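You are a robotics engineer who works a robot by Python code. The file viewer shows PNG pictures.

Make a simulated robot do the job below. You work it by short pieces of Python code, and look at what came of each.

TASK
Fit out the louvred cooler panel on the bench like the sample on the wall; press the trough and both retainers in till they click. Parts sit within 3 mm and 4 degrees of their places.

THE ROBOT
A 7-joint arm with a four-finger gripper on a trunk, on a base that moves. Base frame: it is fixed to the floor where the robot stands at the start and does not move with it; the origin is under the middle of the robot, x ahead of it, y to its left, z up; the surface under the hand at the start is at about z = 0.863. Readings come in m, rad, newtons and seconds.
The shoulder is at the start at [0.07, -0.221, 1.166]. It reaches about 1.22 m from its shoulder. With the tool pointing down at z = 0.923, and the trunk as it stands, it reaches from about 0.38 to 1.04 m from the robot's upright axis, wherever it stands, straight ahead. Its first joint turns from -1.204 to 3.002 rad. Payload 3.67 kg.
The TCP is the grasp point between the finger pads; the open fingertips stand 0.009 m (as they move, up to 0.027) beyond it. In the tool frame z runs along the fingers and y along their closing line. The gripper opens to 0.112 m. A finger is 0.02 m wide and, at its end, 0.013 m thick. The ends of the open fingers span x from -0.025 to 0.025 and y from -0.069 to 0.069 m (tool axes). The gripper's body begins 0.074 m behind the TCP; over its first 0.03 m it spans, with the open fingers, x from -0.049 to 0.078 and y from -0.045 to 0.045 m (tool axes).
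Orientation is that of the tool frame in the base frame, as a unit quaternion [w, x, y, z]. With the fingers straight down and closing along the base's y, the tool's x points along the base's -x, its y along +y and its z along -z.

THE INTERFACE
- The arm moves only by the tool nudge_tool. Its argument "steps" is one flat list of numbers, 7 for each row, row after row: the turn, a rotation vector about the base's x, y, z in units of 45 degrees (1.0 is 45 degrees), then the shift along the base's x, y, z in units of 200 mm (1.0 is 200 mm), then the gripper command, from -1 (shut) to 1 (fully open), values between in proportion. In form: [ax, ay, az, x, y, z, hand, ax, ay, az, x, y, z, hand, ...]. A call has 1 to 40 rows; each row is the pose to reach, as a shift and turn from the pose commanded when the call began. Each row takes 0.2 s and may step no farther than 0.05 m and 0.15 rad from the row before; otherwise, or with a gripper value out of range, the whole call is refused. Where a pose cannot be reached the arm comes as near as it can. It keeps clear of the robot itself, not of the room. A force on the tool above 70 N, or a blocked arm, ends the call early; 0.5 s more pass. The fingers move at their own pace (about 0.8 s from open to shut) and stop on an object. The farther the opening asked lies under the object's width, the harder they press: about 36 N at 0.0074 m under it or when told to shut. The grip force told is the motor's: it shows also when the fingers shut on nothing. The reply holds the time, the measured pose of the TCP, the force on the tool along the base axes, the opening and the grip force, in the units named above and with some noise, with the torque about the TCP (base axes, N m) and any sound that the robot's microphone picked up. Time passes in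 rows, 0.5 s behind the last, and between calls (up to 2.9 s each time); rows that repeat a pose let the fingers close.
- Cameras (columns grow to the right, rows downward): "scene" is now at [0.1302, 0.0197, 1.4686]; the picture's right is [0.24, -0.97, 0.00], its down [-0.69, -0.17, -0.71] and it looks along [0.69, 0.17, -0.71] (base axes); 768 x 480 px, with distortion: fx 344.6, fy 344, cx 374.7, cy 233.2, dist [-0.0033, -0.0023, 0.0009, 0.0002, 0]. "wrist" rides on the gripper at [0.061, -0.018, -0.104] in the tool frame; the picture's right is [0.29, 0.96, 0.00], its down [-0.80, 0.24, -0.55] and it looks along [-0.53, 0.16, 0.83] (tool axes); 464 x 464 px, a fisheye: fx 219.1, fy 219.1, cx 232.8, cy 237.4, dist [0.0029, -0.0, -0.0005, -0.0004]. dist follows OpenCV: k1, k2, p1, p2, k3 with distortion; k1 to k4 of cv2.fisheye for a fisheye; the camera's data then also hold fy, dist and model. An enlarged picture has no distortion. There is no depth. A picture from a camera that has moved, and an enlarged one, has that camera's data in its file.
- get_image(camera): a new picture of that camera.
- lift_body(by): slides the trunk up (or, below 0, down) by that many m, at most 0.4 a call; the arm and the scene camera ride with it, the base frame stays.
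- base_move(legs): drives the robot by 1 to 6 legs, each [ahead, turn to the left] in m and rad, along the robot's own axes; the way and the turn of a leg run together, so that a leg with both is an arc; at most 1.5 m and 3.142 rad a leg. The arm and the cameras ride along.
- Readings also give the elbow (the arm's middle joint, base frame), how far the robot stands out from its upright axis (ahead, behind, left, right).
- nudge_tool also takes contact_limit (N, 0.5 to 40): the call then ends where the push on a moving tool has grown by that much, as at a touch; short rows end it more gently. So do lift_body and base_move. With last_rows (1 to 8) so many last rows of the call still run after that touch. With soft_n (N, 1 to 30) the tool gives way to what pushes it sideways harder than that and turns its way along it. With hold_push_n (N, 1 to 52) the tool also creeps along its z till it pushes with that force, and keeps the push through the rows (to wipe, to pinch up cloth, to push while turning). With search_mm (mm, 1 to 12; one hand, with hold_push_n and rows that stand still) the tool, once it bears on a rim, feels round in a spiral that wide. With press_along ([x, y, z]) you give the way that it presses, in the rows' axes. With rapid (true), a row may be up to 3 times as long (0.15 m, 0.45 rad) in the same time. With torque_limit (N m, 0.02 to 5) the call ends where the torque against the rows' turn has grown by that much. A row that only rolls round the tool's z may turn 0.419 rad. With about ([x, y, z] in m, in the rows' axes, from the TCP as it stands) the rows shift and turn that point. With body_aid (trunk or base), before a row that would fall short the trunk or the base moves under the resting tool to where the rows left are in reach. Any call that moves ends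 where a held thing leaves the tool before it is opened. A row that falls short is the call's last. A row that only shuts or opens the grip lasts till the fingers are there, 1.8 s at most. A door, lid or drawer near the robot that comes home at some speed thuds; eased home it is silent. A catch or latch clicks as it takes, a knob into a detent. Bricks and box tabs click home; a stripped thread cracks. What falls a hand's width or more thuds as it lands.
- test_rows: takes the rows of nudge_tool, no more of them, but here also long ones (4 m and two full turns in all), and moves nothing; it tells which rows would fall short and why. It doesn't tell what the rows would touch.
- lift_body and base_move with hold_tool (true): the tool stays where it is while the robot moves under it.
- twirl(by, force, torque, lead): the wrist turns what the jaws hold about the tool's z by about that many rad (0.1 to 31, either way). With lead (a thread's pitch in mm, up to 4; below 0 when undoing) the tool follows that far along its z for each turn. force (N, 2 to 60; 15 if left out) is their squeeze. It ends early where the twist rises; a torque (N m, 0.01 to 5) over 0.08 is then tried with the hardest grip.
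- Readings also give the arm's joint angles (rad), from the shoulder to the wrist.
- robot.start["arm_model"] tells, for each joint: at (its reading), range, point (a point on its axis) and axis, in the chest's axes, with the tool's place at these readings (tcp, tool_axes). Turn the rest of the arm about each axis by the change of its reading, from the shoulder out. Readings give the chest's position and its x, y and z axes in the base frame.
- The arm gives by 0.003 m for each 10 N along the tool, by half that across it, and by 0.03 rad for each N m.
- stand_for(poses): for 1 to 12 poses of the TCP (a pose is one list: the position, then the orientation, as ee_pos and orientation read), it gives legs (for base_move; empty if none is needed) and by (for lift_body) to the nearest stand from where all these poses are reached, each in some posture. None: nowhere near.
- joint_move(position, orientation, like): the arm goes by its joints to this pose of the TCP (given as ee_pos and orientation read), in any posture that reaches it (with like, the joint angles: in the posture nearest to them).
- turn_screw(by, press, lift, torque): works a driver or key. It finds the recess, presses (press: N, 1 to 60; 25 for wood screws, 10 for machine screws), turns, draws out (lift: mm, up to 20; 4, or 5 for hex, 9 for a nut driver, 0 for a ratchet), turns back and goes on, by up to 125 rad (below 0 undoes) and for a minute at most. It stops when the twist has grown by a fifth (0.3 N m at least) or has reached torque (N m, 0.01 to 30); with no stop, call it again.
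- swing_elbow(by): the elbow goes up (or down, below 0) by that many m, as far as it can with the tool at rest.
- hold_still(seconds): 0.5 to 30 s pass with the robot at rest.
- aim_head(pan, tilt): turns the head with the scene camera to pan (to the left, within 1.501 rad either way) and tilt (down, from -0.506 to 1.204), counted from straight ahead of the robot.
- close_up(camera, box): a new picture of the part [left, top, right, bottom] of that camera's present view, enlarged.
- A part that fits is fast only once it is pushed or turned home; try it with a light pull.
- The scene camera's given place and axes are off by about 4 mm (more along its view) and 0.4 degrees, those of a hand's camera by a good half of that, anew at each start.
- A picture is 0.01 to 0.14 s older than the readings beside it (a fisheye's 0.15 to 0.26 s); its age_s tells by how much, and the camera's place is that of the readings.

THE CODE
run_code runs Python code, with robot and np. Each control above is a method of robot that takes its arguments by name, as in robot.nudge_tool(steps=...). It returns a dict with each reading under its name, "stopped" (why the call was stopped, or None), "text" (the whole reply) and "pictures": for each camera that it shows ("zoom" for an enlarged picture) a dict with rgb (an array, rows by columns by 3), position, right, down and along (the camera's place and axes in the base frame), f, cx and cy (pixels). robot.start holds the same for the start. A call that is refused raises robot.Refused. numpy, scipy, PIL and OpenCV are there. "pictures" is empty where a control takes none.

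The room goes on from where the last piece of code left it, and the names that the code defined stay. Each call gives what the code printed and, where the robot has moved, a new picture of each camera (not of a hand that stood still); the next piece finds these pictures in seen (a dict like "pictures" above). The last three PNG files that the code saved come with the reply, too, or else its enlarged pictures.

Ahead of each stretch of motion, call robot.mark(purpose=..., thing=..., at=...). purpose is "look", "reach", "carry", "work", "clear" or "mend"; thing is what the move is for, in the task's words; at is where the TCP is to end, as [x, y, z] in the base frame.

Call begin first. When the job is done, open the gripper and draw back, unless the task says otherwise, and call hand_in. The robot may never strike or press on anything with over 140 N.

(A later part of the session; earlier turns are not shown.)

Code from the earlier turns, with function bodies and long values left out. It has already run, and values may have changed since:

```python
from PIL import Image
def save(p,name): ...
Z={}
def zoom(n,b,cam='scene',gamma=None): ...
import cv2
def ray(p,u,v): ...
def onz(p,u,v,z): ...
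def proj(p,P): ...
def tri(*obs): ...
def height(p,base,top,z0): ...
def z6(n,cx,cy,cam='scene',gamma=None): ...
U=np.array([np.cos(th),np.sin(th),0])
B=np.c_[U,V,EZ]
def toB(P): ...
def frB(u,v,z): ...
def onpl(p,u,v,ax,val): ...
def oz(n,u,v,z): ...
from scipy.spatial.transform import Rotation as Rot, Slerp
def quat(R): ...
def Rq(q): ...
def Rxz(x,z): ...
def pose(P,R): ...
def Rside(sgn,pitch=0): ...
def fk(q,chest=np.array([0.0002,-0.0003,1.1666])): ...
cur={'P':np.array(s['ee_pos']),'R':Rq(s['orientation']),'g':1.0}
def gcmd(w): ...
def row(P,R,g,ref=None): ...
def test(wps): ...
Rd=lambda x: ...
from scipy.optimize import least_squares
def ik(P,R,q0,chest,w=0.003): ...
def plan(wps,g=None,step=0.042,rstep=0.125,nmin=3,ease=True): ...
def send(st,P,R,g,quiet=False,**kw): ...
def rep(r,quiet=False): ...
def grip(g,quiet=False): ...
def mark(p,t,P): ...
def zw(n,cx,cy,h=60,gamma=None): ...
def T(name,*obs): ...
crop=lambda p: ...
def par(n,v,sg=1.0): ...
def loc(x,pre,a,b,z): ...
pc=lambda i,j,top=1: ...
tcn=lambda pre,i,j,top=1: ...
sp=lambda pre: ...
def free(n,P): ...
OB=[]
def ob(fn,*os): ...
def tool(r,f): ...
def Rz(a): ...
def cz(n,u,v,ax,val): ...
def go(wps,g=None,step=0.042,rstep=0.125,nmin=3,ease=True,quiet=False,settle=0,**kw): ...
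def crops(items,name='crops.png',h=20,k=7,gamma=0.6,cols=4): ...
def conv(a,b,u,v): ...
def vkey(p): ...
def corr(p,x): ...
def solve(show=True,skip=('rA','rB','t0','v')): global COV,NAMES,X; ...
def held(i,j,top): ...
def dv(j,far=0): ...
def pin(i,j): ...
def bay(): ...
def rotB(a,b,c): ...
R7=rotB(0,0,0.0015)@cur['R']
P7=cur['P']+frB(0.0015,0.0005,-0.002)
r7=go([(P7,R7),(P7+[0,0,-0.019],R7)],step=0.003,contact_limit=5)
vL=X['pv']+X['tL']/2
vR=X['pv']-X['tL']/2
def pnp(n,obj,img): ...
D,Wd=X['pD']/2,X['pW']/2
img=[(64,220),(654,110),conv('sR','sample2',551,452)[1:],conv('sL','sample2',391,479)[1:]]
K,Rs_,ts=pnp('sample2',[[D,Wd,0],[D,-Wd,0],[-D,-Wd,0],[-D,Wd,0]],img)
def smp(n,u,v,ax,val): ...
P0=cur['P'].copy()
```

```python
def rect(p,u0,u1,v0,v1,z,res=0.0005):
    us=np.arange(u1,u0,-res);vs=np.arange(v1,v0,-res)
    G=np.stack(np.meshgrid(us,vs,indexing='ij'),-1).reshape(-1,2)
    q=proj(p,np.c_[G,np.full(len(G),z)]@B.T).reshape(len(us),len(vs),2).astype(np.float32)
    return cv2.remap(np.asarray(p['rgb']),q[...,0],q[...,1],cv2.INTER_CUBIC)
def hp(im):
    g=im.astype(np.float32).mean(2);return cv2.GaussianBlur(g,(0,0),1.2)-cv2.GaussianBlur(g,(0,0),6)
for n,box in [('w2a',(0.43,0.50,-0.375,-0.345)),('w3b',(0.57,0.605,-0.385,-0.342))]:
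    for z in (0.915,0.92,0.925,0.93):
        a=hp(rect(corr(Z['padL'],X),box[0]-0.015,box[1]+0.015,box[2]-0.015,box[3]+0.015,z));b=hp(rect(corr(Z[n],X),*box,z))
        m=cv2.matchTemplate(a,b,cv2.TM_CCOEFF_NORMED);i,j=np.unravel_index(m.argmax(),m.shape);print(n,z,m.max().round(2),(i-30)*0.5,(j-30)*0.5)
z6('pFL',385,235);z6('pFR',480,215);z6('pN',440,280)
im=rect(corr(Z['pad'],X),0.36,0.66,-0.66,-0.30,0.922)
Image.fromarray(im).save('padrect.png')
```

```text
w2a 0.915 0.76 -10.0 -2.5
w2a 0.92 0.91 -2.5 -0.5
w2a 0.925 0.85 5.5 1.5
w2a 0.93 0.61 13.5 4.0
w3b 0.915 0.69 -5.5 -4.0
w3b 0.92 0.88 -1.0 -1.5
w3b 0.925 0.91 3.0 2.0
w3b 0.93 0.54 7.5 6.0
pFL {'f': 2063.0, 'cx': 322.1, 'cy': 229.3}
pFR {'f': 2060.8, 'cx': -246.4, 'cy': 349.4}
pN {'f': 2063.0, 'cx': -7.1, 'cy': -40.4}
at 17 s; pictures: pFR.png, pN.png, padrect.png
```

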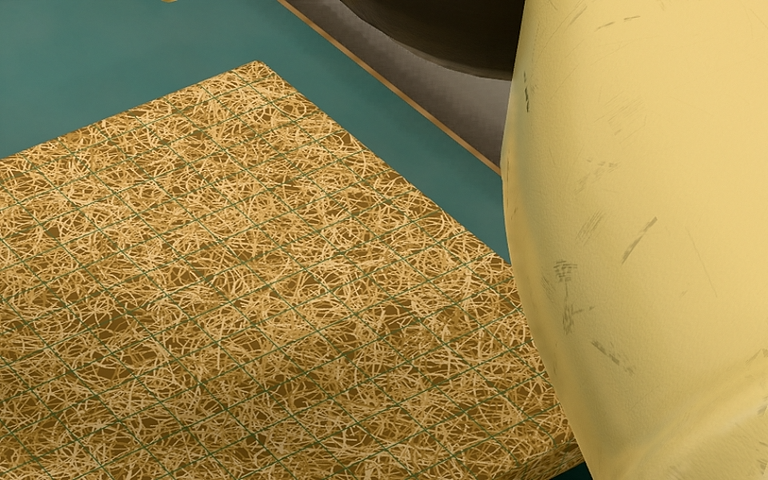

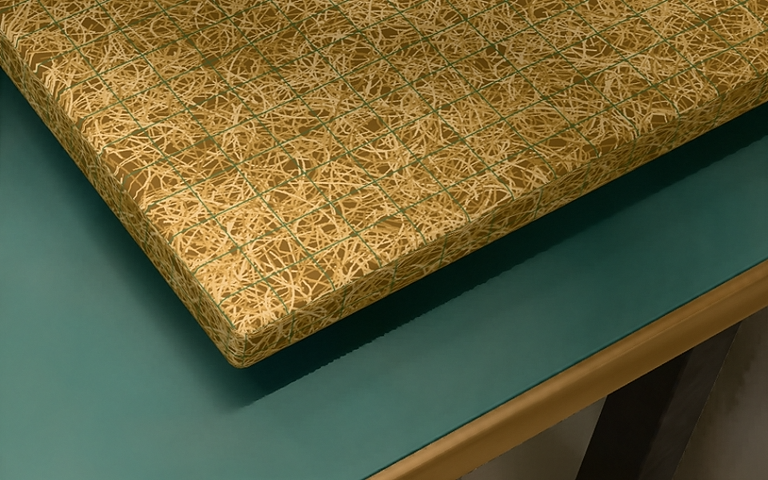

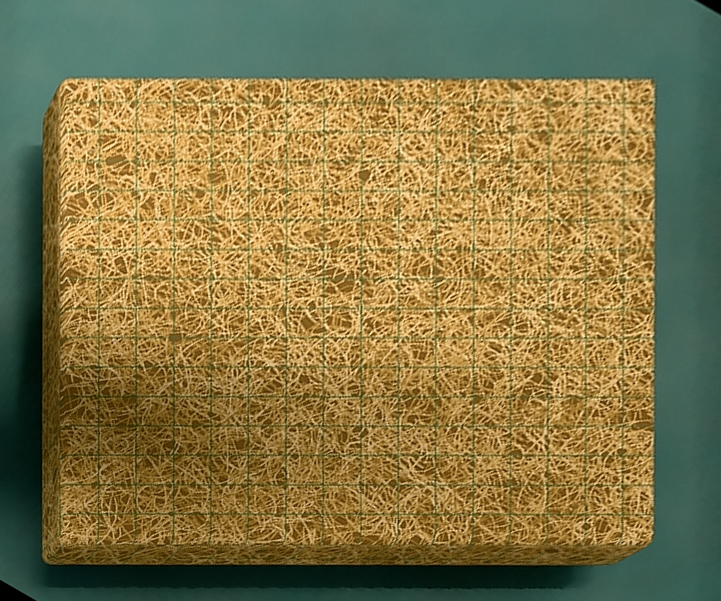

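```python
for d in (0.15,0.2,0.25,0.3):
    o=np.array([d,0,0]);print('back',d)
    test([(frB(0.669,-0.063,1.03),Rd(-U)),(frB(0.36,-0.33,1.03)+o,Rside(1,35)),(frB(0.31,-0.4795,0.925)+o,Rside(1,0)),(frB(0.39,-0.4795,0.911)+o,Rside(1)),(frB(0.385,-0.4795,0.96)+o,Rside(1)),(frB(0.37,-0.27,0.96)+o,Rside(1)),(frB(0.365,-0.062,0.96)+o,Rside(1)),(frB(0.365,-0.062,0.925)+o,Rside(1,10)),(frB(0.33,-0.062,0.93)+o,Rside(1,10))])
p=corr(Z['s7M'],X);tc=toB(r7['ee_pos'])
vs=np.arange(0.07,-0.07,-0.00025);zs=np.arange(0.11,-0.04,-0.00025)
G=np.stack(np.meshgrid(zs,vs,indexing='ij'),-1).reshape(-1,2)
q=proj(p,(tc+np.c_[np.full(len(G),-0.025),G[:,1],G[:,0]])@B.T).reshape(len(zs),len(vs),2).astype(np.float32)
im=cv2.remap(np.asarray(p['rgb']),q[...,0],q[...,1],cv2.INTER_CUBIC);im=(255*(im/255)**0.6).astype(np.uint8)
im[::40,::4]=(255,0,0);im[::4,::40]=(255,0,0);im[440]=(0,0,255);im[:,280]=(0,0,255)
Image.fromarray(im).save('profile.png')
print('bench edge',cz('pN',560,376,2,X['zb']),cz('pN',760,270,2,X['zb']),cz('pN',760,280,2,X['zb']))
```

```text
back 0.15
every row is in reach
back 0.2
every row is in reach
back 0.25
every row is in reach
back 0.3
every row is in reach
bench edge [ 0.3489 -0.4416  0.8667] [ 0.3475 -0.534   0.8667] [ 0.3443 -0.5308  0.8667]
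at 17 s; pictures: scene, wrist, profile.png
```

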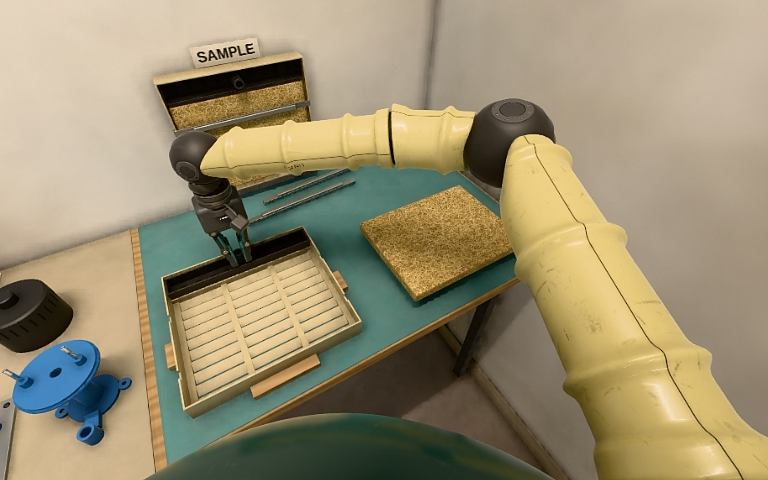

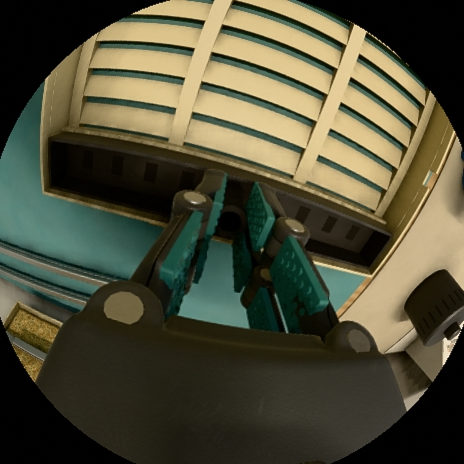

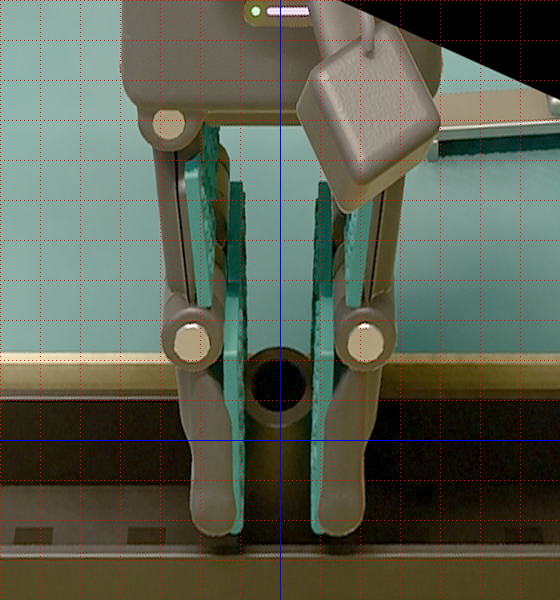

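```python
mark('clear','trough',frB(0.66,-0.063,1.02))
grip(gcmd(0.037),quiet=True)
r10=go([(cur['P']+[0,0,0.035],cur['R']),(frB(0.66,-0.068,1.02),Rd(-U))],step=0.03,quiet=True)
mark('reach','pad',frB(0.39,-0.4795,0.912))
r11=robot.base_move(legs=[[-0.22,0]]);print(r11['text'])
```

```text
>> stopped None uvz [ 0.6706 -0.0634  0.9341] cmd [ 0.6685 -0.0633  0.9371] F [-0.5 -0.7 -1. ] T [-0.03  0.03  0.03] rot err deg [-0.03  0.12  0.19] w 0.0372 elbow [ 0.368 -0.43   1.226]
  >> stopped None uvz [ 0.6619 -0.0675  1.02  ] cmd [ 0.66  -0.068  1.02 ] F [ 0.1  0.  -0.8] T [-0.    0.01 -0.02] rot err deg [0.15 0.06 0.12] w 0.0372 elbow [ 0.352 -0.434  1.275]
time_s: 22.0
ee_pos: [0.3032, 0.4064, 1.0189]
orientation: [-0.001, -0.37, 0.929, 0.0]
force: [0.5, -0.3, 0.2]
torque: [0.0, 0.06, 0.0]
gripper_width: 0.0372
grasp_force: 0.1
joint angles: [1.798, -0.222, 1.515, 1.504, 1.799, 1.48, -2.194]
elbow: [0.3353, -0.0717, 1.2786]
trunk travel left (down, up): [-0.614, 0.226]
robot x, y, heading: [-0.2226, -0.0009, -0.006]
stands out: [0.639, 0.28, 0.456, 0.302]
chest position: [-0.223, 0.0001, 1.165]
chest axes: [[1.0, -0.0023, -0.0015], [0.0023, 1.0, 0.0], [0.0015, 0.0, 1.0]]
head pan, tilt: [0.241, 0.787]
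at 22 s; pictures: scene, wrist
```

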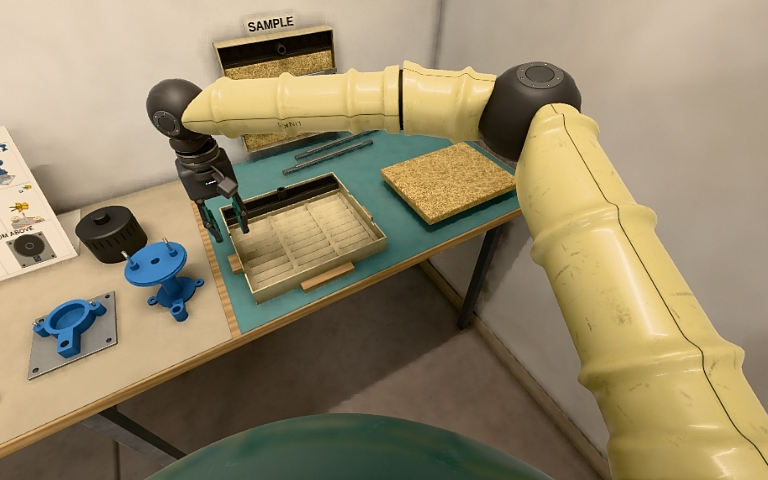

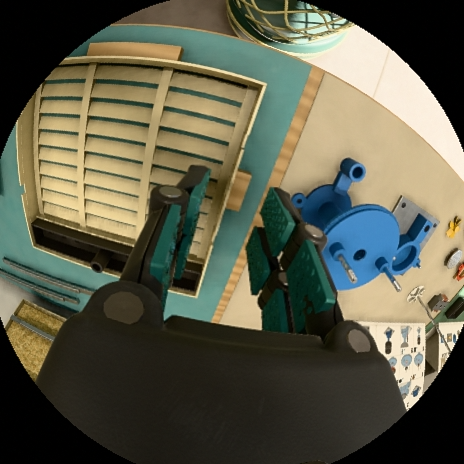

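```python
cur['P']=np.array(r11['ee_pos'])-frB(0.0015,0.0004,0);cur['R']=Rz(0.0023)@Rd(-U)
z6('b1L',265,262);z6('b1R',345,212);z6('b1P',445,190)
W11=seen['wrist']
def pj(n,P): return (n,*proj(corr(Z[n],X),P)[0])
zw('w11a',240,105,45);zw('w11b',70,250,50);zw('w11c',65,95,45)
crops([pj('b1L',pc(-1,1)(X)),pj('b1R',pc(-1,-1)(X)),pj('b1R',pc(1,-1)(X)),pj('b1L',pc(-1,1,0)(X)),pj('w11a',pc(-1,1)(X)),pj('w11b',pc(1,-1)(X)),pj('b1P',frB(0.387,-0.3305,0.9217)),pj('b1P',frB(0.387,-0.3305,0.8997))])
im=rect(corr(Z['b1P'],X),0.36,0.66,-0.66,-0.30,0.922);Image.fromarray(im).save('padrect.png')
box=(0.42,0.58,-0.58,-0.36)
for z in (0.918,0.922,0.926):
    a=hp(rect(corr(Z['pad'],X),box[0]-0.015,box[1]+0.015,box[2]-0.015,box[3]+0.015,z));b=hp(rect(corr(Z['b1P'],X),*box,z))
    m=cv2.matchTemplate(a,b,cv2.TM_CCOEFF_NORMED);i,j=np.unravel_index(m.argmax(),m.shape);print(z,m.max().round(2),(i-30)*0.5,(j-30)*0.5)
save(Z['b1P'],'b1P.png')
```

```text
b1L {'f': 2063.0, 'cx': 1041.3, 'cy': 67.5}
b1R {'f': 2060.8, 'cx': 562.0, 'cy': 367.1}
b1P {'f': 2058.6, 'cx': -36.5, 'cy': 499.0}
w11a {'f': 709.5, 'cx': 199.8, 'cy': 762.7}
w11b {'f': 482.0, 'cx': 736.4, 'cy': 186.2}
w11c {'f': 288.9, 'cx': 619.4, 'cy': 619.4}
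0.918 0.95 0.5 -1.0
0.922 0.89 -1.0 0.0
0.926 0.94 -2.0 1.5
at 22 s; pictures: crops.png, padrect.png, b1P.png
```

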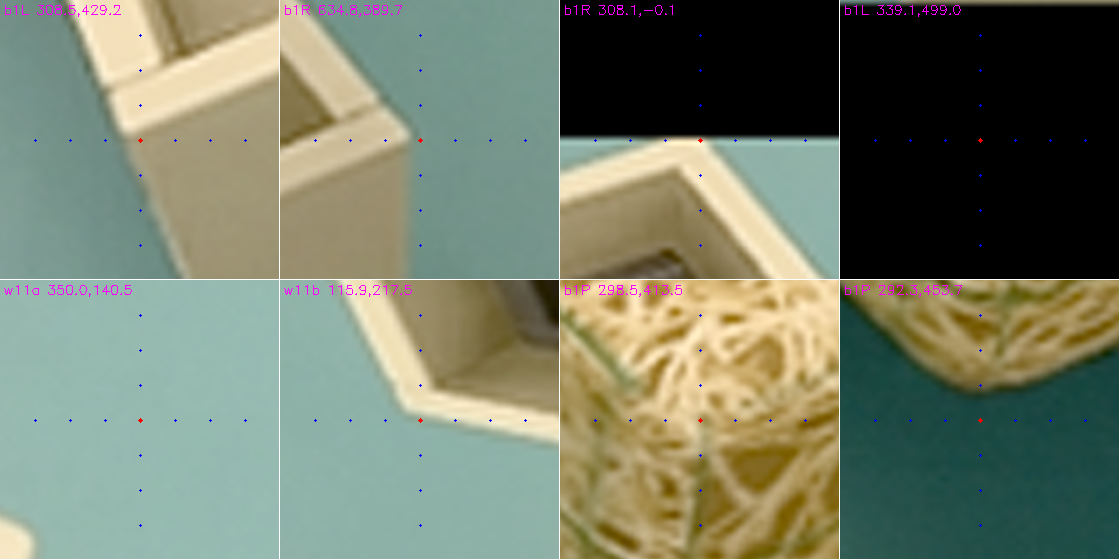

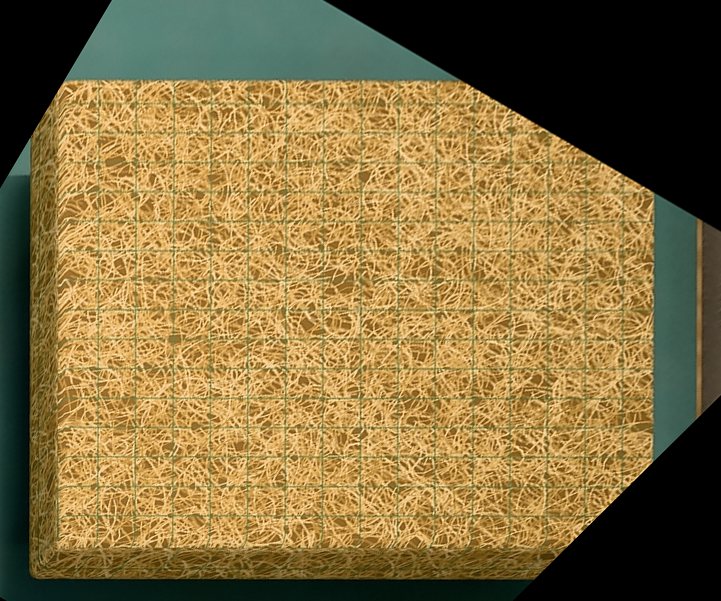

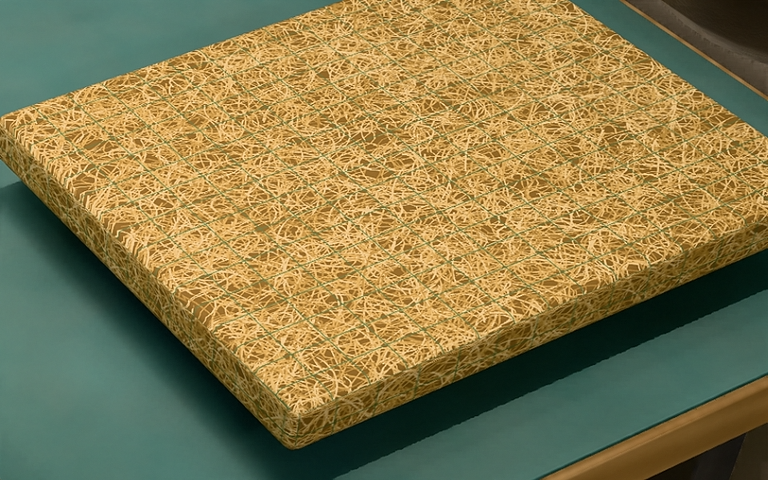

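```python
wps=[(frB(0.335,-0.38,1.0),Rside(1,22)),(frB(0.315,-0.47,0.93),Rside(1,0)),(frB(0.340,-0.4795,0.914),Rside(1,0))]
st,g=plan(wps);print(len(st)//7,robot.test_rows(steps=st)['text'])
mark('reach','pad',frB(0.392,-0.4795,0.912))
r12=go(wps,g=gcmd(0.037),settle=1)
zw('w12',232,220,110);z6('s12',470,215,gamma=0.7)
```

```text
21 every row is in reach
time_s: 27.4
ee_pos: [0.5776, -0.1104, 0.9142]
orientation: [0.276, 0.279, 0.65, 0.651]
force: [0.3, 0.1, 0.0]
torque: [0.02, -0.02, 0.02]
gripper_width: 0.0372
grasp_force: 0.0
joint angles: [0.71, 0.906, 2.143, 1.943, -0.229, 0.115, -0.281]
elbow: [0.083, -0.6145, 0.9157]
joints allow a turn about the tool's z of: [4.712, -4.014]
trunk travel left (down, up): [-0.614, 0.226]
robot x, y, heading: [-0.2242, -0.0001, -0.004]
stands out: [0.838, 0.28, 0.3, 0.707]
chest position: [-0.2227, -0.0009, 1.1666]
chest axes: [[1.0, -0.0022, -0.0002], [0.0022, 1.0, 0.0005], [0.0002, -0.0005, 1.0]]
head pan, tilt: [0.241, 0.787]
  >> stopped None uvz [ 0.3424 -0.4781  0.9142] cmd [ 0.34   -0.4795  0.914 ] F [ 0.3 -0.1  0. ] T [ 0.   -0.03  0.02] rot err deg [0.26 0.02 0.23] w 0.0372 elbow [-0.363 -0.502  0.916]
w12 {'f': 368.2, 'cx': 233.9, 'cy': 275.0}
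s12 {'f': 2060.8, 'cx': -186.5, 'cy': 349.4}
at 27 s; pictures: scene, wrist, w12.png, s12.png
```

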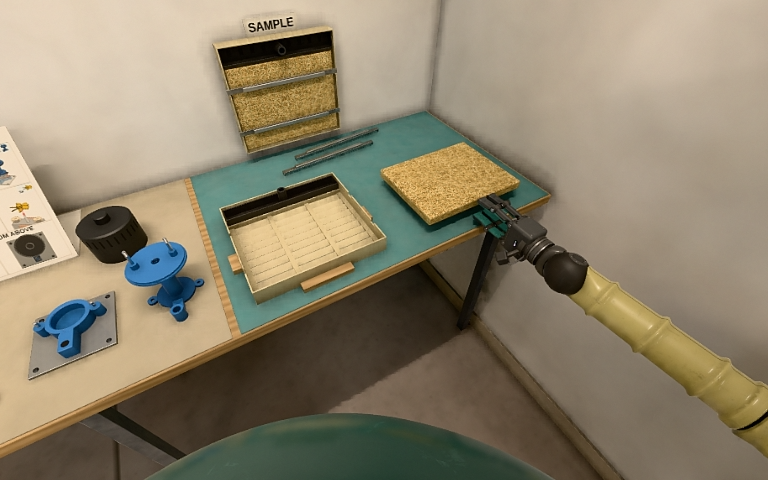

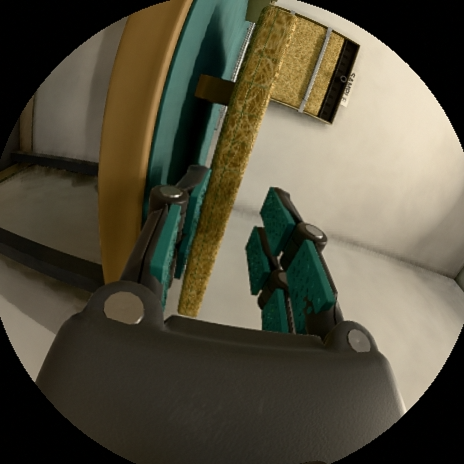

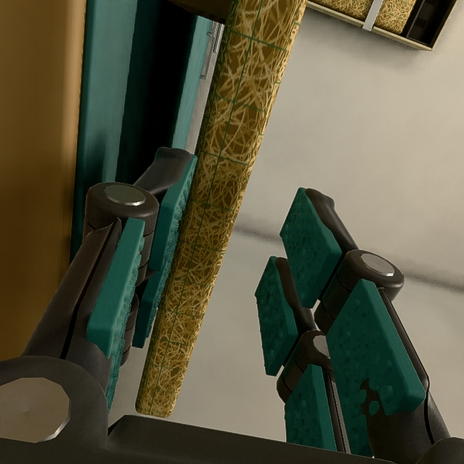

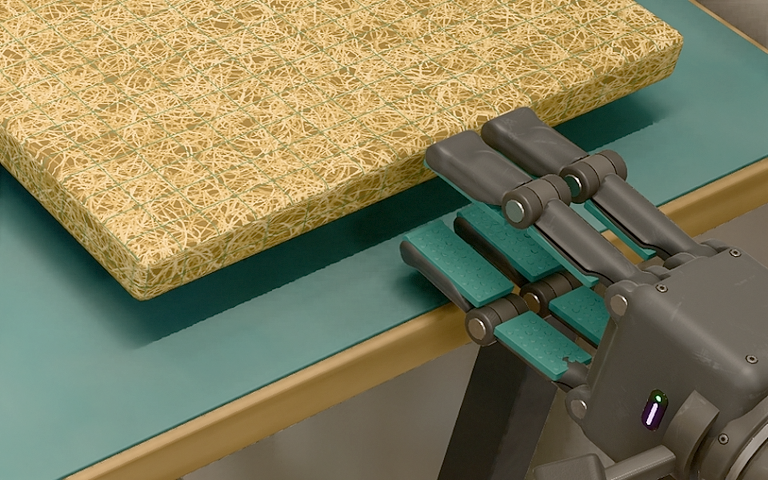

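```python
print('pad bottom',cz('w12',231,0,0,0.388),cz('w12',199,135,0,0.388),cz('w12',136,405,0,0.388))
print('pad top',cz('w12',306,10,0,0.389),cz('w12',246,195,0,0.389),cz('w12',175,405,0,0.389))
print('mat edge',cz('w12',85,0,0,0.349),cz('w12',72,240,0,0.349))
zw('w12b',215,80,60,gamma=0.6)
z6('b2L',265,270);z6('b2R',345,208);z6('b2T',330,150)
crops([pj('b2L',pc(-1,1)(X)),pj('b2R',pc(-1,-1)(X)),pj('b2R',pc(1,-1)(X)),pj('b2L',pc(-1,1,0)(X))])
save(Z['w12b'],'w12b.png');save(Z['b2T'],'b2T.png')
```

```text
pad bottom [ 0.388  -0.4063  0.8934] [ 0.388  -0.4504  0.8932] [ 0.388  -0.6214  0.8931]
pad top [ 0.389  -0.4018  0.918 ] [ 0.389  -0.4689  0.9183] [ 0.389  -0.6159  0.917 ]
mat edge [ 0.349  -0.4184  0.8604] [ 0.349  -0.4863  0.8607]
w12b {'f': 396.4, 'cx': 288.8, 'cy': 653.0}
b2L {'f': 2063.0, 'cx': 1041.3, 'cy': 19.6}
b2R {'f': 2060.8, 'cx': 562.0, 'cy': 391.3}
b2T {'f': 2056.5, 'cx': 651.3, 'cy': 738.2}
at 27 s; pictures: crops.png, w12b.png, b2T.png
```

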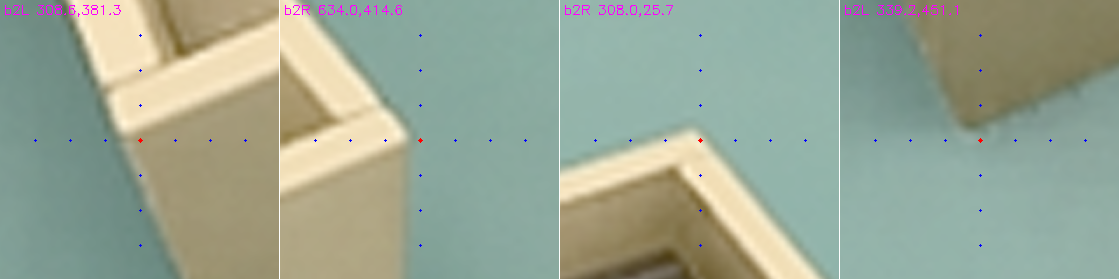

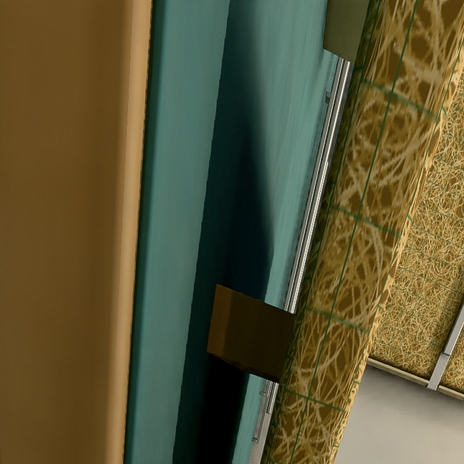

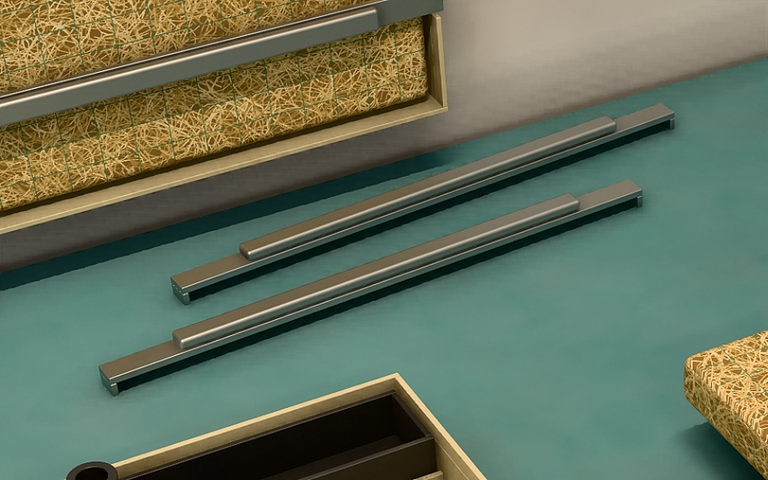

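```python
par('zb',0.8628,0.0007)
for n,v in dict(qu=0.548,qv=-0.062,qa=0).items(): par(n,v)
qc=lambda i,j,top=1,pre='q':(lambda x:loc(x,pre,i*x['pD']/2,j*x['pW']/2,x['pz'] if top else x['zb']))
ob(qc(-1,1),('b2L',306,380.5));ob(qc(-1,-1),('b2R',632.3,414));ob(qc(1,-1),('b2R',307.3,24),('s9R',371.2,91.5),('w11b',113.7,216));ob(qc(-1,1,0),('b2L',337.3,449.8));ob(qc(1,1),('s9L',240.4,103))
ob(lambda x:frB(x['rA0'],x['rA1'],x['rA2']),('b2T',98,367,1.5));ob(lambda x:frB(x['rB0'],x['rB1'],x['rB2']),('b2T',170,279,1.5))
solve(skip=('v','t0','t1','h','rA_'))
print('bearer',cz('w12b',217,284,2,0.863),cz('w12b',207,350,2,0.863))
print('pad bottom',cz('w12',199,135,0,0.388),'top',cz('w12',246,195,0,0.389))
zoom('b2P',[370,135,530,230])
im=np.hstack([rect(corr(Z[n],X),0.36,0.66,-0.66,-0.30,0.918) for n in ('pad','b2P')]);Image.fromarray(im).save('padrect.png')
crops([pj('w11a',qc(-1,1)(X)),pj('w11c',qc(-1,-1)(X)),pj('s12',tool(r12,lambda x:[0.025,-0.0186,0.025])(X)),pj('s12',tool(r12,lambda x:[0.025,0.0186,0.025])(X))])
```

```text
st0=0.0041±0.0014, sr0=-0.0022±0.0013, st1=0.0042±0.0013, sr1=-0.0013±0.0016, st2=-0.0106±0.0018, sr2=0.0013±0.0013, wt0=0.0007±0.0006, wr0=0.0007±0.0023, wt1=-0.0030±0.0009, wr1=0.0008±0.0016, wt2=-0.0000±0.0008, wr2=0.0015±0.0017, pu=0.5467±0.0006, pv=-0.0623±0.0007, pa=-0.0003±0.0017, pD=0.2959±0.0006, pW=0.3119±0.0007, pz=0.9046±0.0008, zb=0.8630±0.0007, tL=0.3037±0.0007, tW=0.0435±0.0002, tH=0.0275±0.0002, sH=0.0492±0.0004, fx=0.0261±0.0010, fz=0.0231±0.0017, rA0=0.8164±0.0016, rA1=-0.1073±0.0010, rA2=0.8740±0.0015, rB0=0.8762±0.0029, rB1=-0.1673±0.0011, rB2=0.8731±0.0022, dn=0.0971±0.0006, dH=0.0171±0.0006, wt_=0.0029±0.0002, dt=0.0024±0.0003, qu=0.5480±0.0007, qv=-0.0624±0.0007, qa=-0.0012±0.0017
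[('raw', 272, [2.2, 0.5]), ('w5c2', 190.8, [0.5, -1.4]), ('w5c2', 188.3, [-0.1, 1.7]), ('cFR', 369, [-1.6, -0.4])]
bearer [ 0.4341 -0.3913  0.863 ] [ 0.4332 -0.4111  0.863 ]
pad bottom [ 0.388  -0.4502  0.8934] top [ 0.389  -0.4684  0.918 ]
b2P {'f': 1651.3, 'cx': 22.5, 'cy': 483.9}
at 27 s; pictures: b2P.png, padrect.png, crops.png
```

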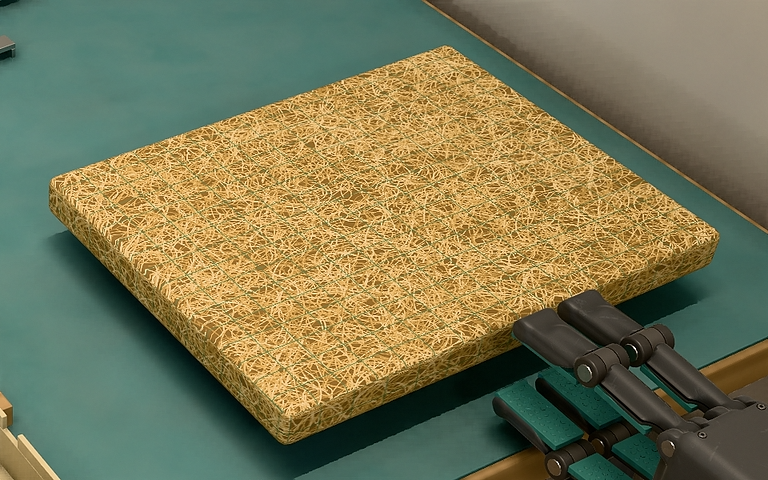

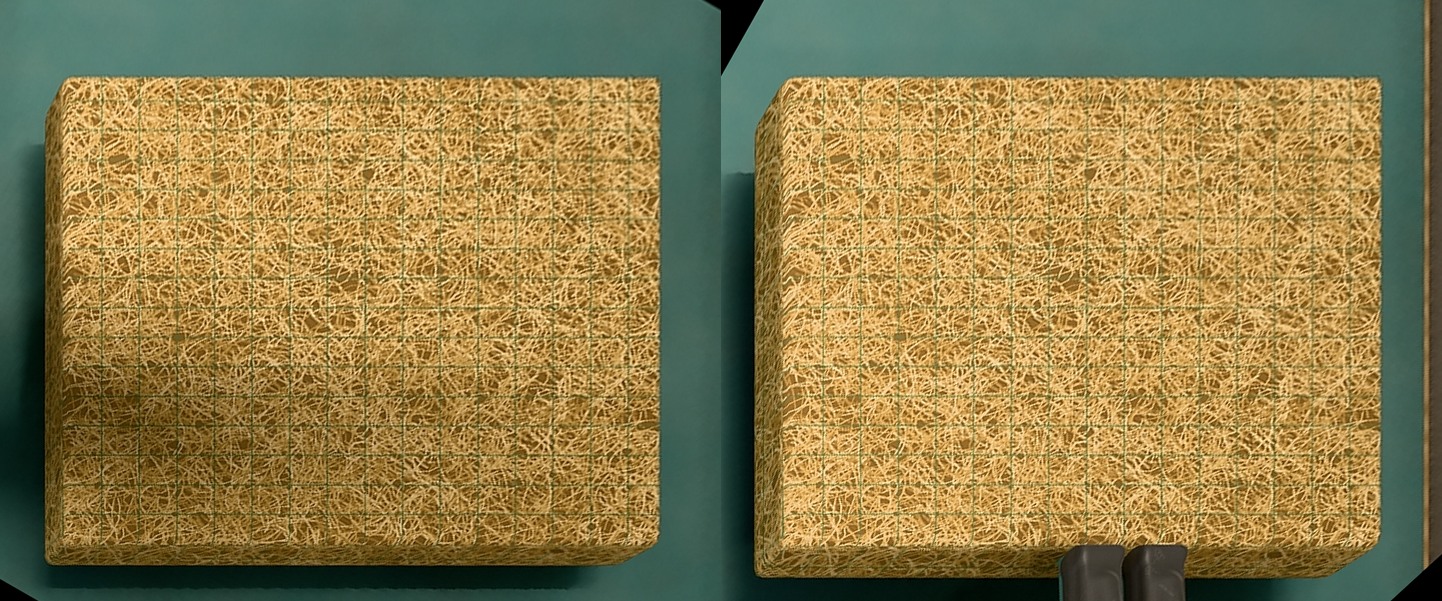

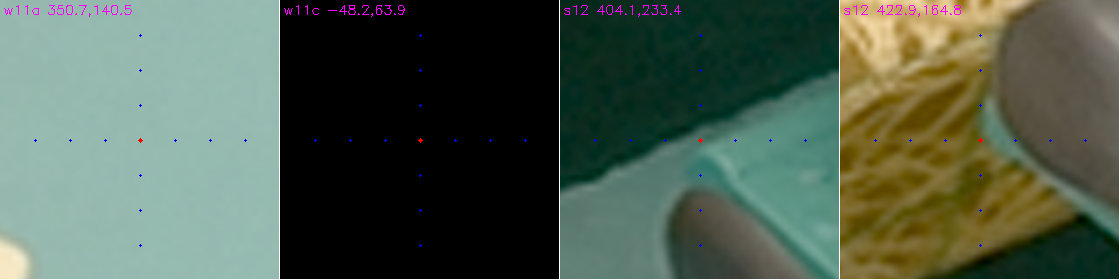

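```python
OB[:]=[o for o in OB if o[5]!='w11b']
cur['P']=cur['P']+frB(0.0015,0.001,0)
Pq=frB(0.394,-0.4812,0.9068)
mark('reach','pad',Pq)
r13=go([(frB(0.352,-0.4812,0.9072),Rside(1)),(Pq,Rside(1))],g=gcmd(0.034),step=0.006,contact_limit=5)
zw('w13',232,220,110);z6('s13',470,210,gamma=0.7)
```

```text
time_s: 30.3
ee_pos: [0.6169, -0.0784, 0.9083]
orientation: [0.278, 0.28, 0.648, 0.652]
force: [0.7, 0.2, 0.2]
torque: [0.02, 0.0, 0.04]
gripper_width: 0.034
grasp_force: 0.0
joint angles: [0.777, 0.817, 2.094, 1.848, -0.229, 0.122, -0.29]
elbow: [0.1244, -0.5774, 0.9093]
joints allow a turn about the tool's z of: [4.887, -4.887]
trunk travel left (down, up): [-0.614, 0.226]
robot x, y, heading: [-0.2243, -0.0001, -0.004]
stands out: [0.877, 0.28, 0.3, 0.674]
chest position: [-0.2227, -0.0009, 1.1666]
chest axes: [[1.0, -0.0023, -0.0002], [0.0023, 1.0, 0.0005], [0.0002, -0.0005, 1.0]]
head pan, tilt: [0.241, 0.787]
  >> stopped None uvz [ 0.393  -0.482   0.9083] cmd [ 0.394  -0.4812  0.9068] F [ 0.6 -0.3  0.2] T [ 0.01 -0.01  0.04] rot err deg [ 0.28 -0.23 -0.03] w 0.034 elbow [-0.308 -0.504  0.909]
w13 {'f': 368.2, 'cx': 233.9, 'cy': 275.0}
s13 {'f': 2058.6, 'cx': -186.2, 'cy': 379.3}
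at 30 s; pictures: scene, wrist, w13.png, s13.png
```

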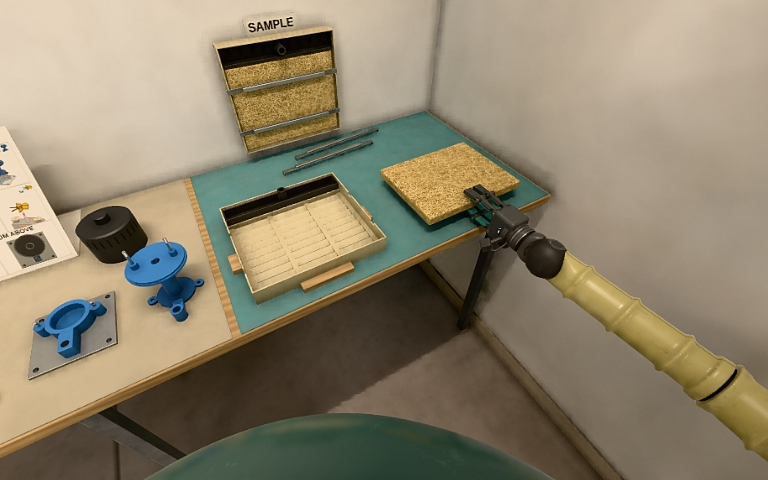

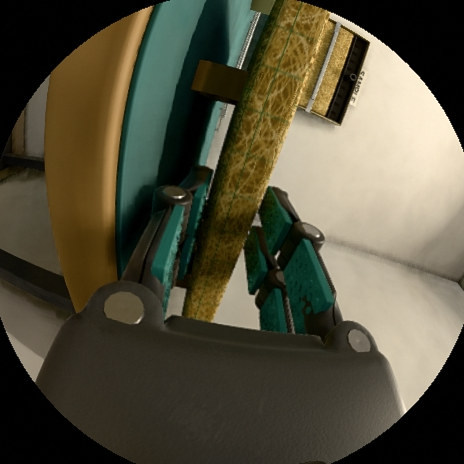

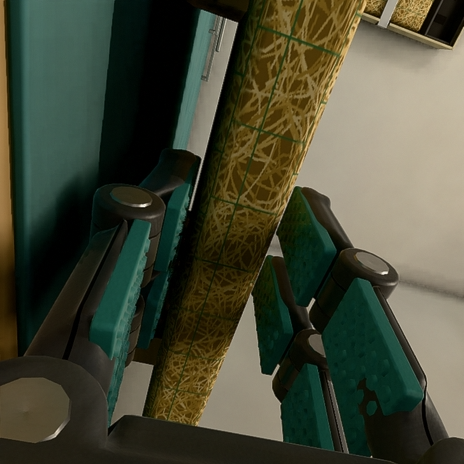

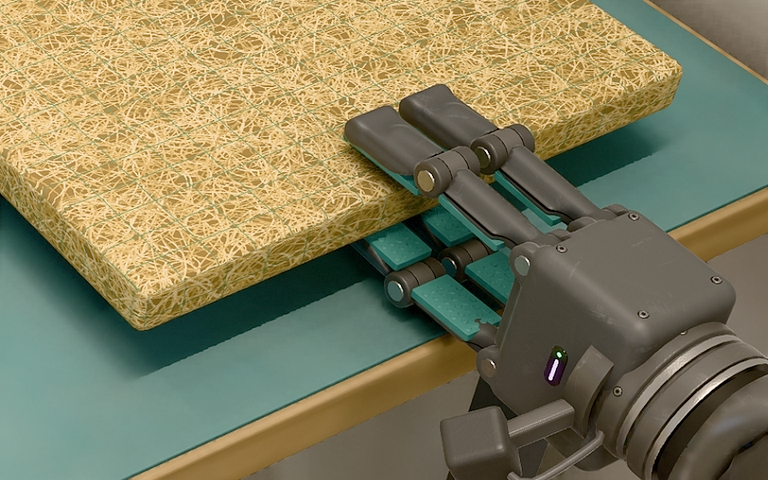

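```python
r14=grip(-1)
if 0.015<r14['gripper_width']<0.028:
    mark('carry','pad',frB(0.372,-0.0624,0.922))
    r15=go([(frB(0.388,-0.475,0.955),Rside(1))],step=0.014)
zw('w15',232,220,110);zoom('s15',[360,120,530,230],gamma=0.7)
```

```text
time_s: 30.9
ee_pos: [0.6159, -0.0775, 0.9073]
orientation: [0.278, 0.279, 0.648, 0.652]
force: [-1.0, -0.4, -0.1]
mean force: [0.19, -0.11, 0.08]
torque: [-0.01, -0.04, 0.04]
gripper_width: 0.0254
grasp_force: 35.2
joint angles: [0.775, 0.815, 2.096, 1.847, -0.23, 0.122, -0.29]
elbow: [0.1235, -0.5786, 0.9046]
joints allow a turn about the tool's z of: [4.887, -4.887]
trunk travel left (down, up): [-0.614, 0.226]
robot x, y, heading: [-0.2243, -0.0001, -0.004]
stands out: [0.877, 0.28, 0.3, 0.674]
chest position: [-0.2227, -0.0009, 1.1666]
chest axes: [[1.0, -0.0022, -0.0002], [0.0022, 1.0, 0.0005], [0.0002, -0.0005, 1.0]]
head pan, tilt: [0.241, 0.787]
  >> stopped None uvz [ 0.3928 -0.4806  0.9073] cmd [ 0.394  -0.4812  0.9068] F [-1.   0.4 -0.1] T [-0.03 -0.02  0.04] rot err deg [ 0.2  -0.27  0.05] w 0.0254 elbow [-0.309 -0.504  0.905]
time_s: 32.5
ee_pos: [0.6083, -0.0773, 0.9558]
orientation: [0.277, 0.28, 0.65, 0.65]
force: [-0.2, 0.1, -1.3]
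torque: [-0.08, 0.09, 0.02]
gripper_width: 0.0254
grasp_force: 35.7
joint angles: [0.887, 0.866, 2.021, 1.911, -0.166, 0.18, -0.265]
elbow: [0.1357, -0.5932, 0.9456]
joints allow a turn about the tool's z of: [4.712, -4.887]
trunk travel left (down, up): [-0.614, 0.226]
robot x, y, heading: [-0.2243, -0.0001, -0.004]
stands out: [0.869, 0.28, 0.3, 0.689]
chest position: [-0.2227, -0.0009, 1.1666]
chest axes: [[1.0, -0.0023, -0.0003], [0.0023, 1.0, 0.0005], [0.0003, -0.0005, 1.0]]
head pan, tilt: [0.241, 0.787]
  >> stopped None uvz [ 0.3875 -0.4753  0.9558] cmd [ 0.388 -0.475  0.955] F [-0.1  0.2 -1.3] T [0.   0.12 0.02] rot err deg [0.22 0.1  0.05] w 0.0254 elbow [-0.311 -0.523  0.946]
w15 {'f': 368.2, 'cx': 233.9, 'cy': 275.0}
s15 {'f': 1497.0, 'cx': 78.1, 'cy': 493.8}
at 32 s; pictures: scene, wrist, w15.png, s15.png
```

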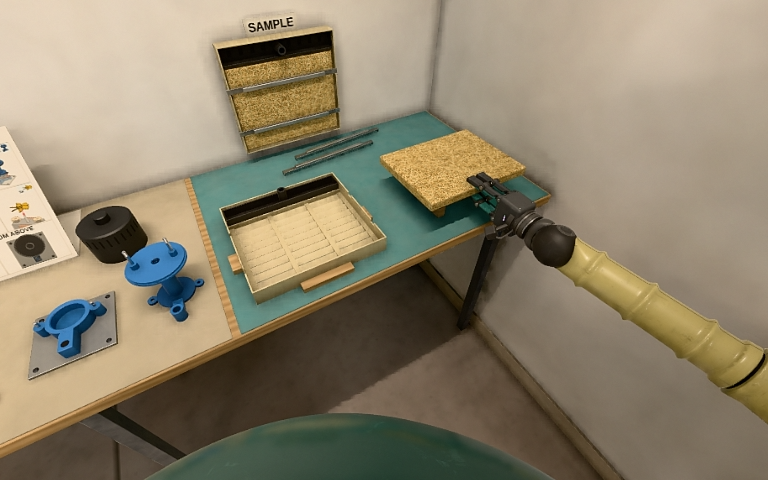

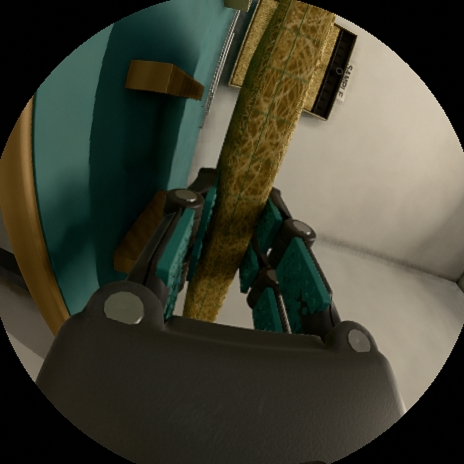

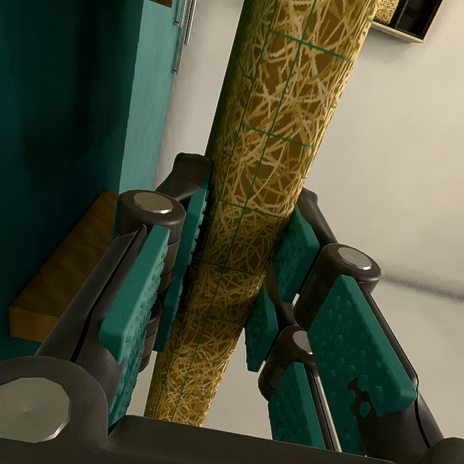

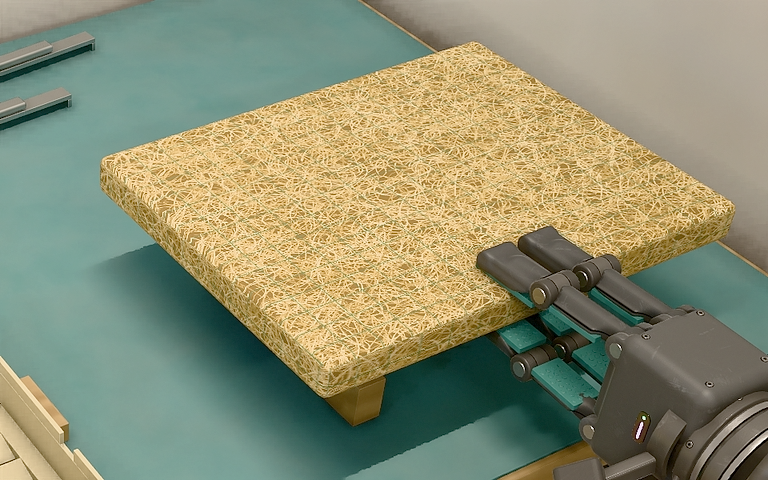

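```python
PADC=np.array([0.504,-0.4812,0.918]);REF=corr(Z['pad'],X)
def rectp(p,c,R,res=0.0005,a=0.117,b=0.149):
    us=np.arange(a,-a,-res);vs=np.arange(b,-b,-res)
    G=np.stack(np.meshgrid(us,vs,indexing='ij'),-1).reshape(-1,2)
    q=proj(p,(np.c_[G,np.zeros(len(G))]@R.T+c)@B.T).reshape(len(us),len(vs),2).astype(np.float32)
    return cv2.remap(np.asarray(p['rgb']),q[...,0],q[...,1],cv2.INTER_CUBIC),us,vs
TEX,us_,vs_=rectp(REF,PADC,np.eye(3));TEXh=hp(TEX)
def padpose(ps,c,rv):
    v=np.r_[c,rv]
    for it,sr in enumerate((24,8,4)):
        M=[];R=Rot.from_rotvec(v[3:]).as_matrix()
        for p in ps:
            im=hp(rectp(p,v[:3],R)[0]);A=[];Q=[]
            for i in range(50,len(us_)-50,30):
                for j in range(50,len(vs_)-50,30):
                    m=cv2.matchTemplate(im[i-24-sr:i+24+sr,j-24-sr:j+24+sr],TEXh[i-24:i+24,j-24:j+24],cv2.TM_CCOEFF_NORMED)
                    a,b=np.unravel_index(m.argmax(),m.shape)
                    if m.max()<0.6 or min(a,b)==0 or max(a,b)==2*sr: continue
                    da=0.5*(m[a-1,b]-m[a+1,b])/(m[a-1,b]-2*m[a,b]+m[a+1,b]);db=0.5*(m[a,b-1]-m[a,b+1])/(m[a,b-1]-2*m[a,b]+m[a,b+1])
                    A.append([us_[i],vs_[j],0]);Q.append(proj(p,B@(R@[us_[i]-(a+da-sr)*0.0005,vs_[j]-(b+db-sr)*0.0005,0]+v[:3]))[0])
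            if A: M.append((p,np.array(A),np.array(Q)))
        f=lambda v:np.concatenate([(proj(p,(Rot.from_rotvec(v[3:]).apply(A)+v[:3])@B.T)-Q).ravel() for p,A,Q in M])
        r=least_squares(f,v,loss='soft_l1',x_scale=0.001);v=r.x
    print('pad top centre',v[:3],'rot deg',np.degrees(v[3:]).round(2),'n',[len(m[1]) for m in M],'rms',r.fun.std().round(2));return v
padpose([corr(Z['s15'],X)],PADC+toB(r15['ee_pos'])-toB(r14['ee_pos']),[0,0.005,0])
wps=[(frB(0.38,-0.40,0.962),Rside(1)),(frB(0.372,-0.13,0.962),Rside(1,4)),(frB(0.371,-0.062,0.955),Rside(1,6))]
st,g=plan(wps,step=0.035);print(len(st)//7,robot.test_rows(steps=st)['text'])
r16=go(wps,step=0.035)
zoom('s16',[212,165,400,305],gamma=0.7)
pv=padpose([corr(Z['s16'],X)],[0.371+0.111,-0.0626,0.955],[0,np.radians(6),0])
```

```text
pad top centre [ 0.4989 -0.4763  0.9668] rot deg [ 0.35  0.82 -0.09] n [214] rms 0.02
14 every row is in reach
time_s: 35.7
ee_pos: [0.3098, 0.2118, 0.957]
orientation: [0.26, 0.294, 0.683, 0.616]
force: [-0.6, 1.2, -0.1]
torque: [-0.08, 0.09, -0.01]
gripper_width: 0.0254
grasp_force: 36.3
joint angles: [0.792, 0.405, 1.773, 2.351, -0.284, 1.073, -0.487]
elbow: [0.2002, -0.3962, 0.8283]
joints allow a turn about the tool's z of: [2.443, -4.189]
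trunk travel left (down, up): [-0.614, 0.226]
robot x, y, heading: [-0.2243, -0.0001, -0.004]
stands out: [0.572, 0.28, 0.3, 0.478]
chest position: [-0.2227, -0.0007, 1.1664]
chest axes: [[1.0, -0.0023, -0.0002], [0.0023, 1.0, 0.0003], [0.0002, -0.0003, 1.0]]
head pan, tilt: [0.241, 0.787]
  >> stopped None uvz [ 0.3704 -0.0601  0.957 ] cmd [ 0.371 -0.062  0.955] F [ 0.4  1.3 -0.1] T [ 0.    0.12 -0.01] rot err deg [0.4  0.08 0.22] w 0.0254 elbow [-0.128 -0.425  0.828]
s16 {'f': 1177.4, 'cx': 619.0, 'cy': 234.1}
pad top centre [ 0.4822 -0.0612  0.9571] rot deg [0.32 6.62 0.09] n [214] rms 0.03
at 36 s; pictures: scene, wrist, s16.png
```

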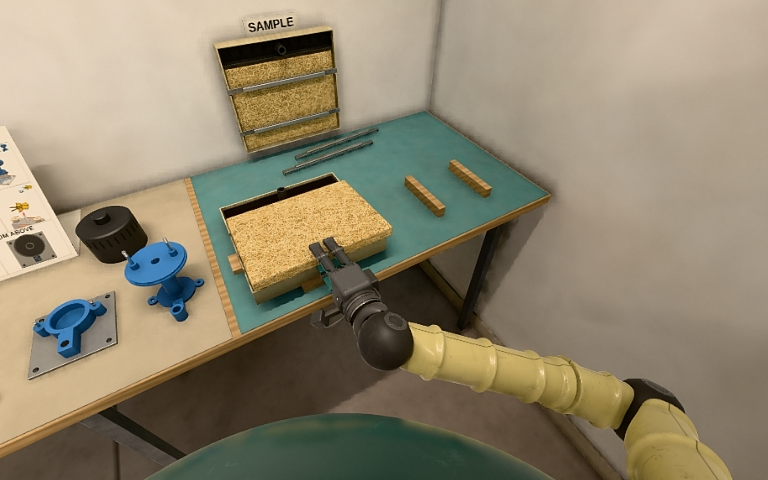

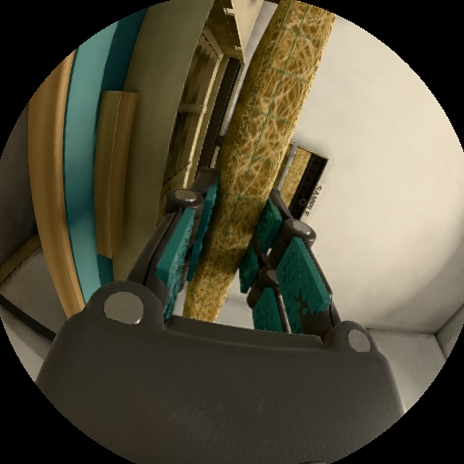

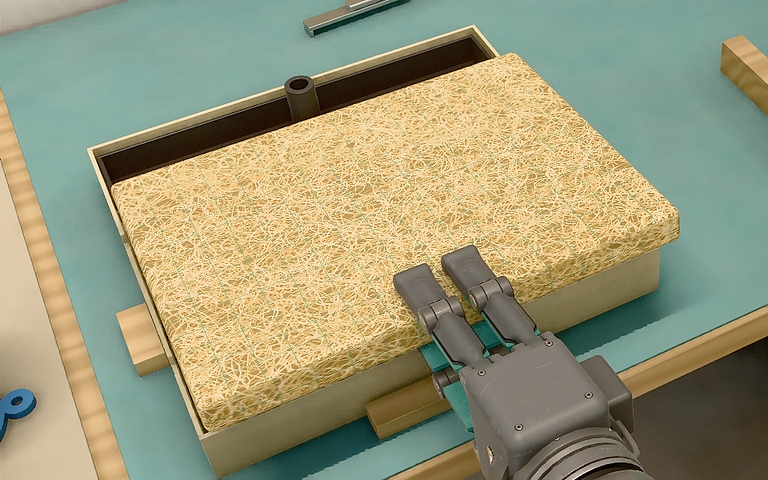

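```python
Rp_=Rot.from_rotvec(pv[3:]).as_matrix()
im,uu,vv=rectp(corr(Z['s16'],X),pv[:3],Rp_,res=0.0003,a=0.135,b=0.165)
for b in (0.15,-0.15): im[::6,np.abs(vv-b).argmin()]=(255,0,0)
for a in (0.1175,-0.1175): im[np.abs(uu-a).argmin(),::6]=(255,0,0)
Image.fromarray(im).save('padrect.png')
print(toB(qc(-1,1)(X)),toB(qc(-1,-1)(X)),toB(loc(X,'q',X['dn'],0,0)))
print('div foot',cz('cFL',313,267,0,X['pu']+X['dn']),cz('cFR',425,238,0,X['pu']+X['dn']))
W16=seen['wrist'];print('wall top by wrist',[onpl(corr(W16,X),*q,0,0.400) for q in [(190,60),(173,130),(166,180)]])
```

```text
[0.4003 0.0937 0.9046] [ 0.3999 -0.2182  0.9046] [ 0.6451 -0.0625  0.    ]
div foot [0.6438 0.0904 0.8703] [ 0.6438 -0.2151  0.8696]
wall top by wrist [array([0.4   , 0.0266, 0.9039]), array([ 0.4   , -0.0187,  0.9049]), array([ 0.4   , -0.0525,  0.9067])]
at 36 s; pictures: padrect.png
```

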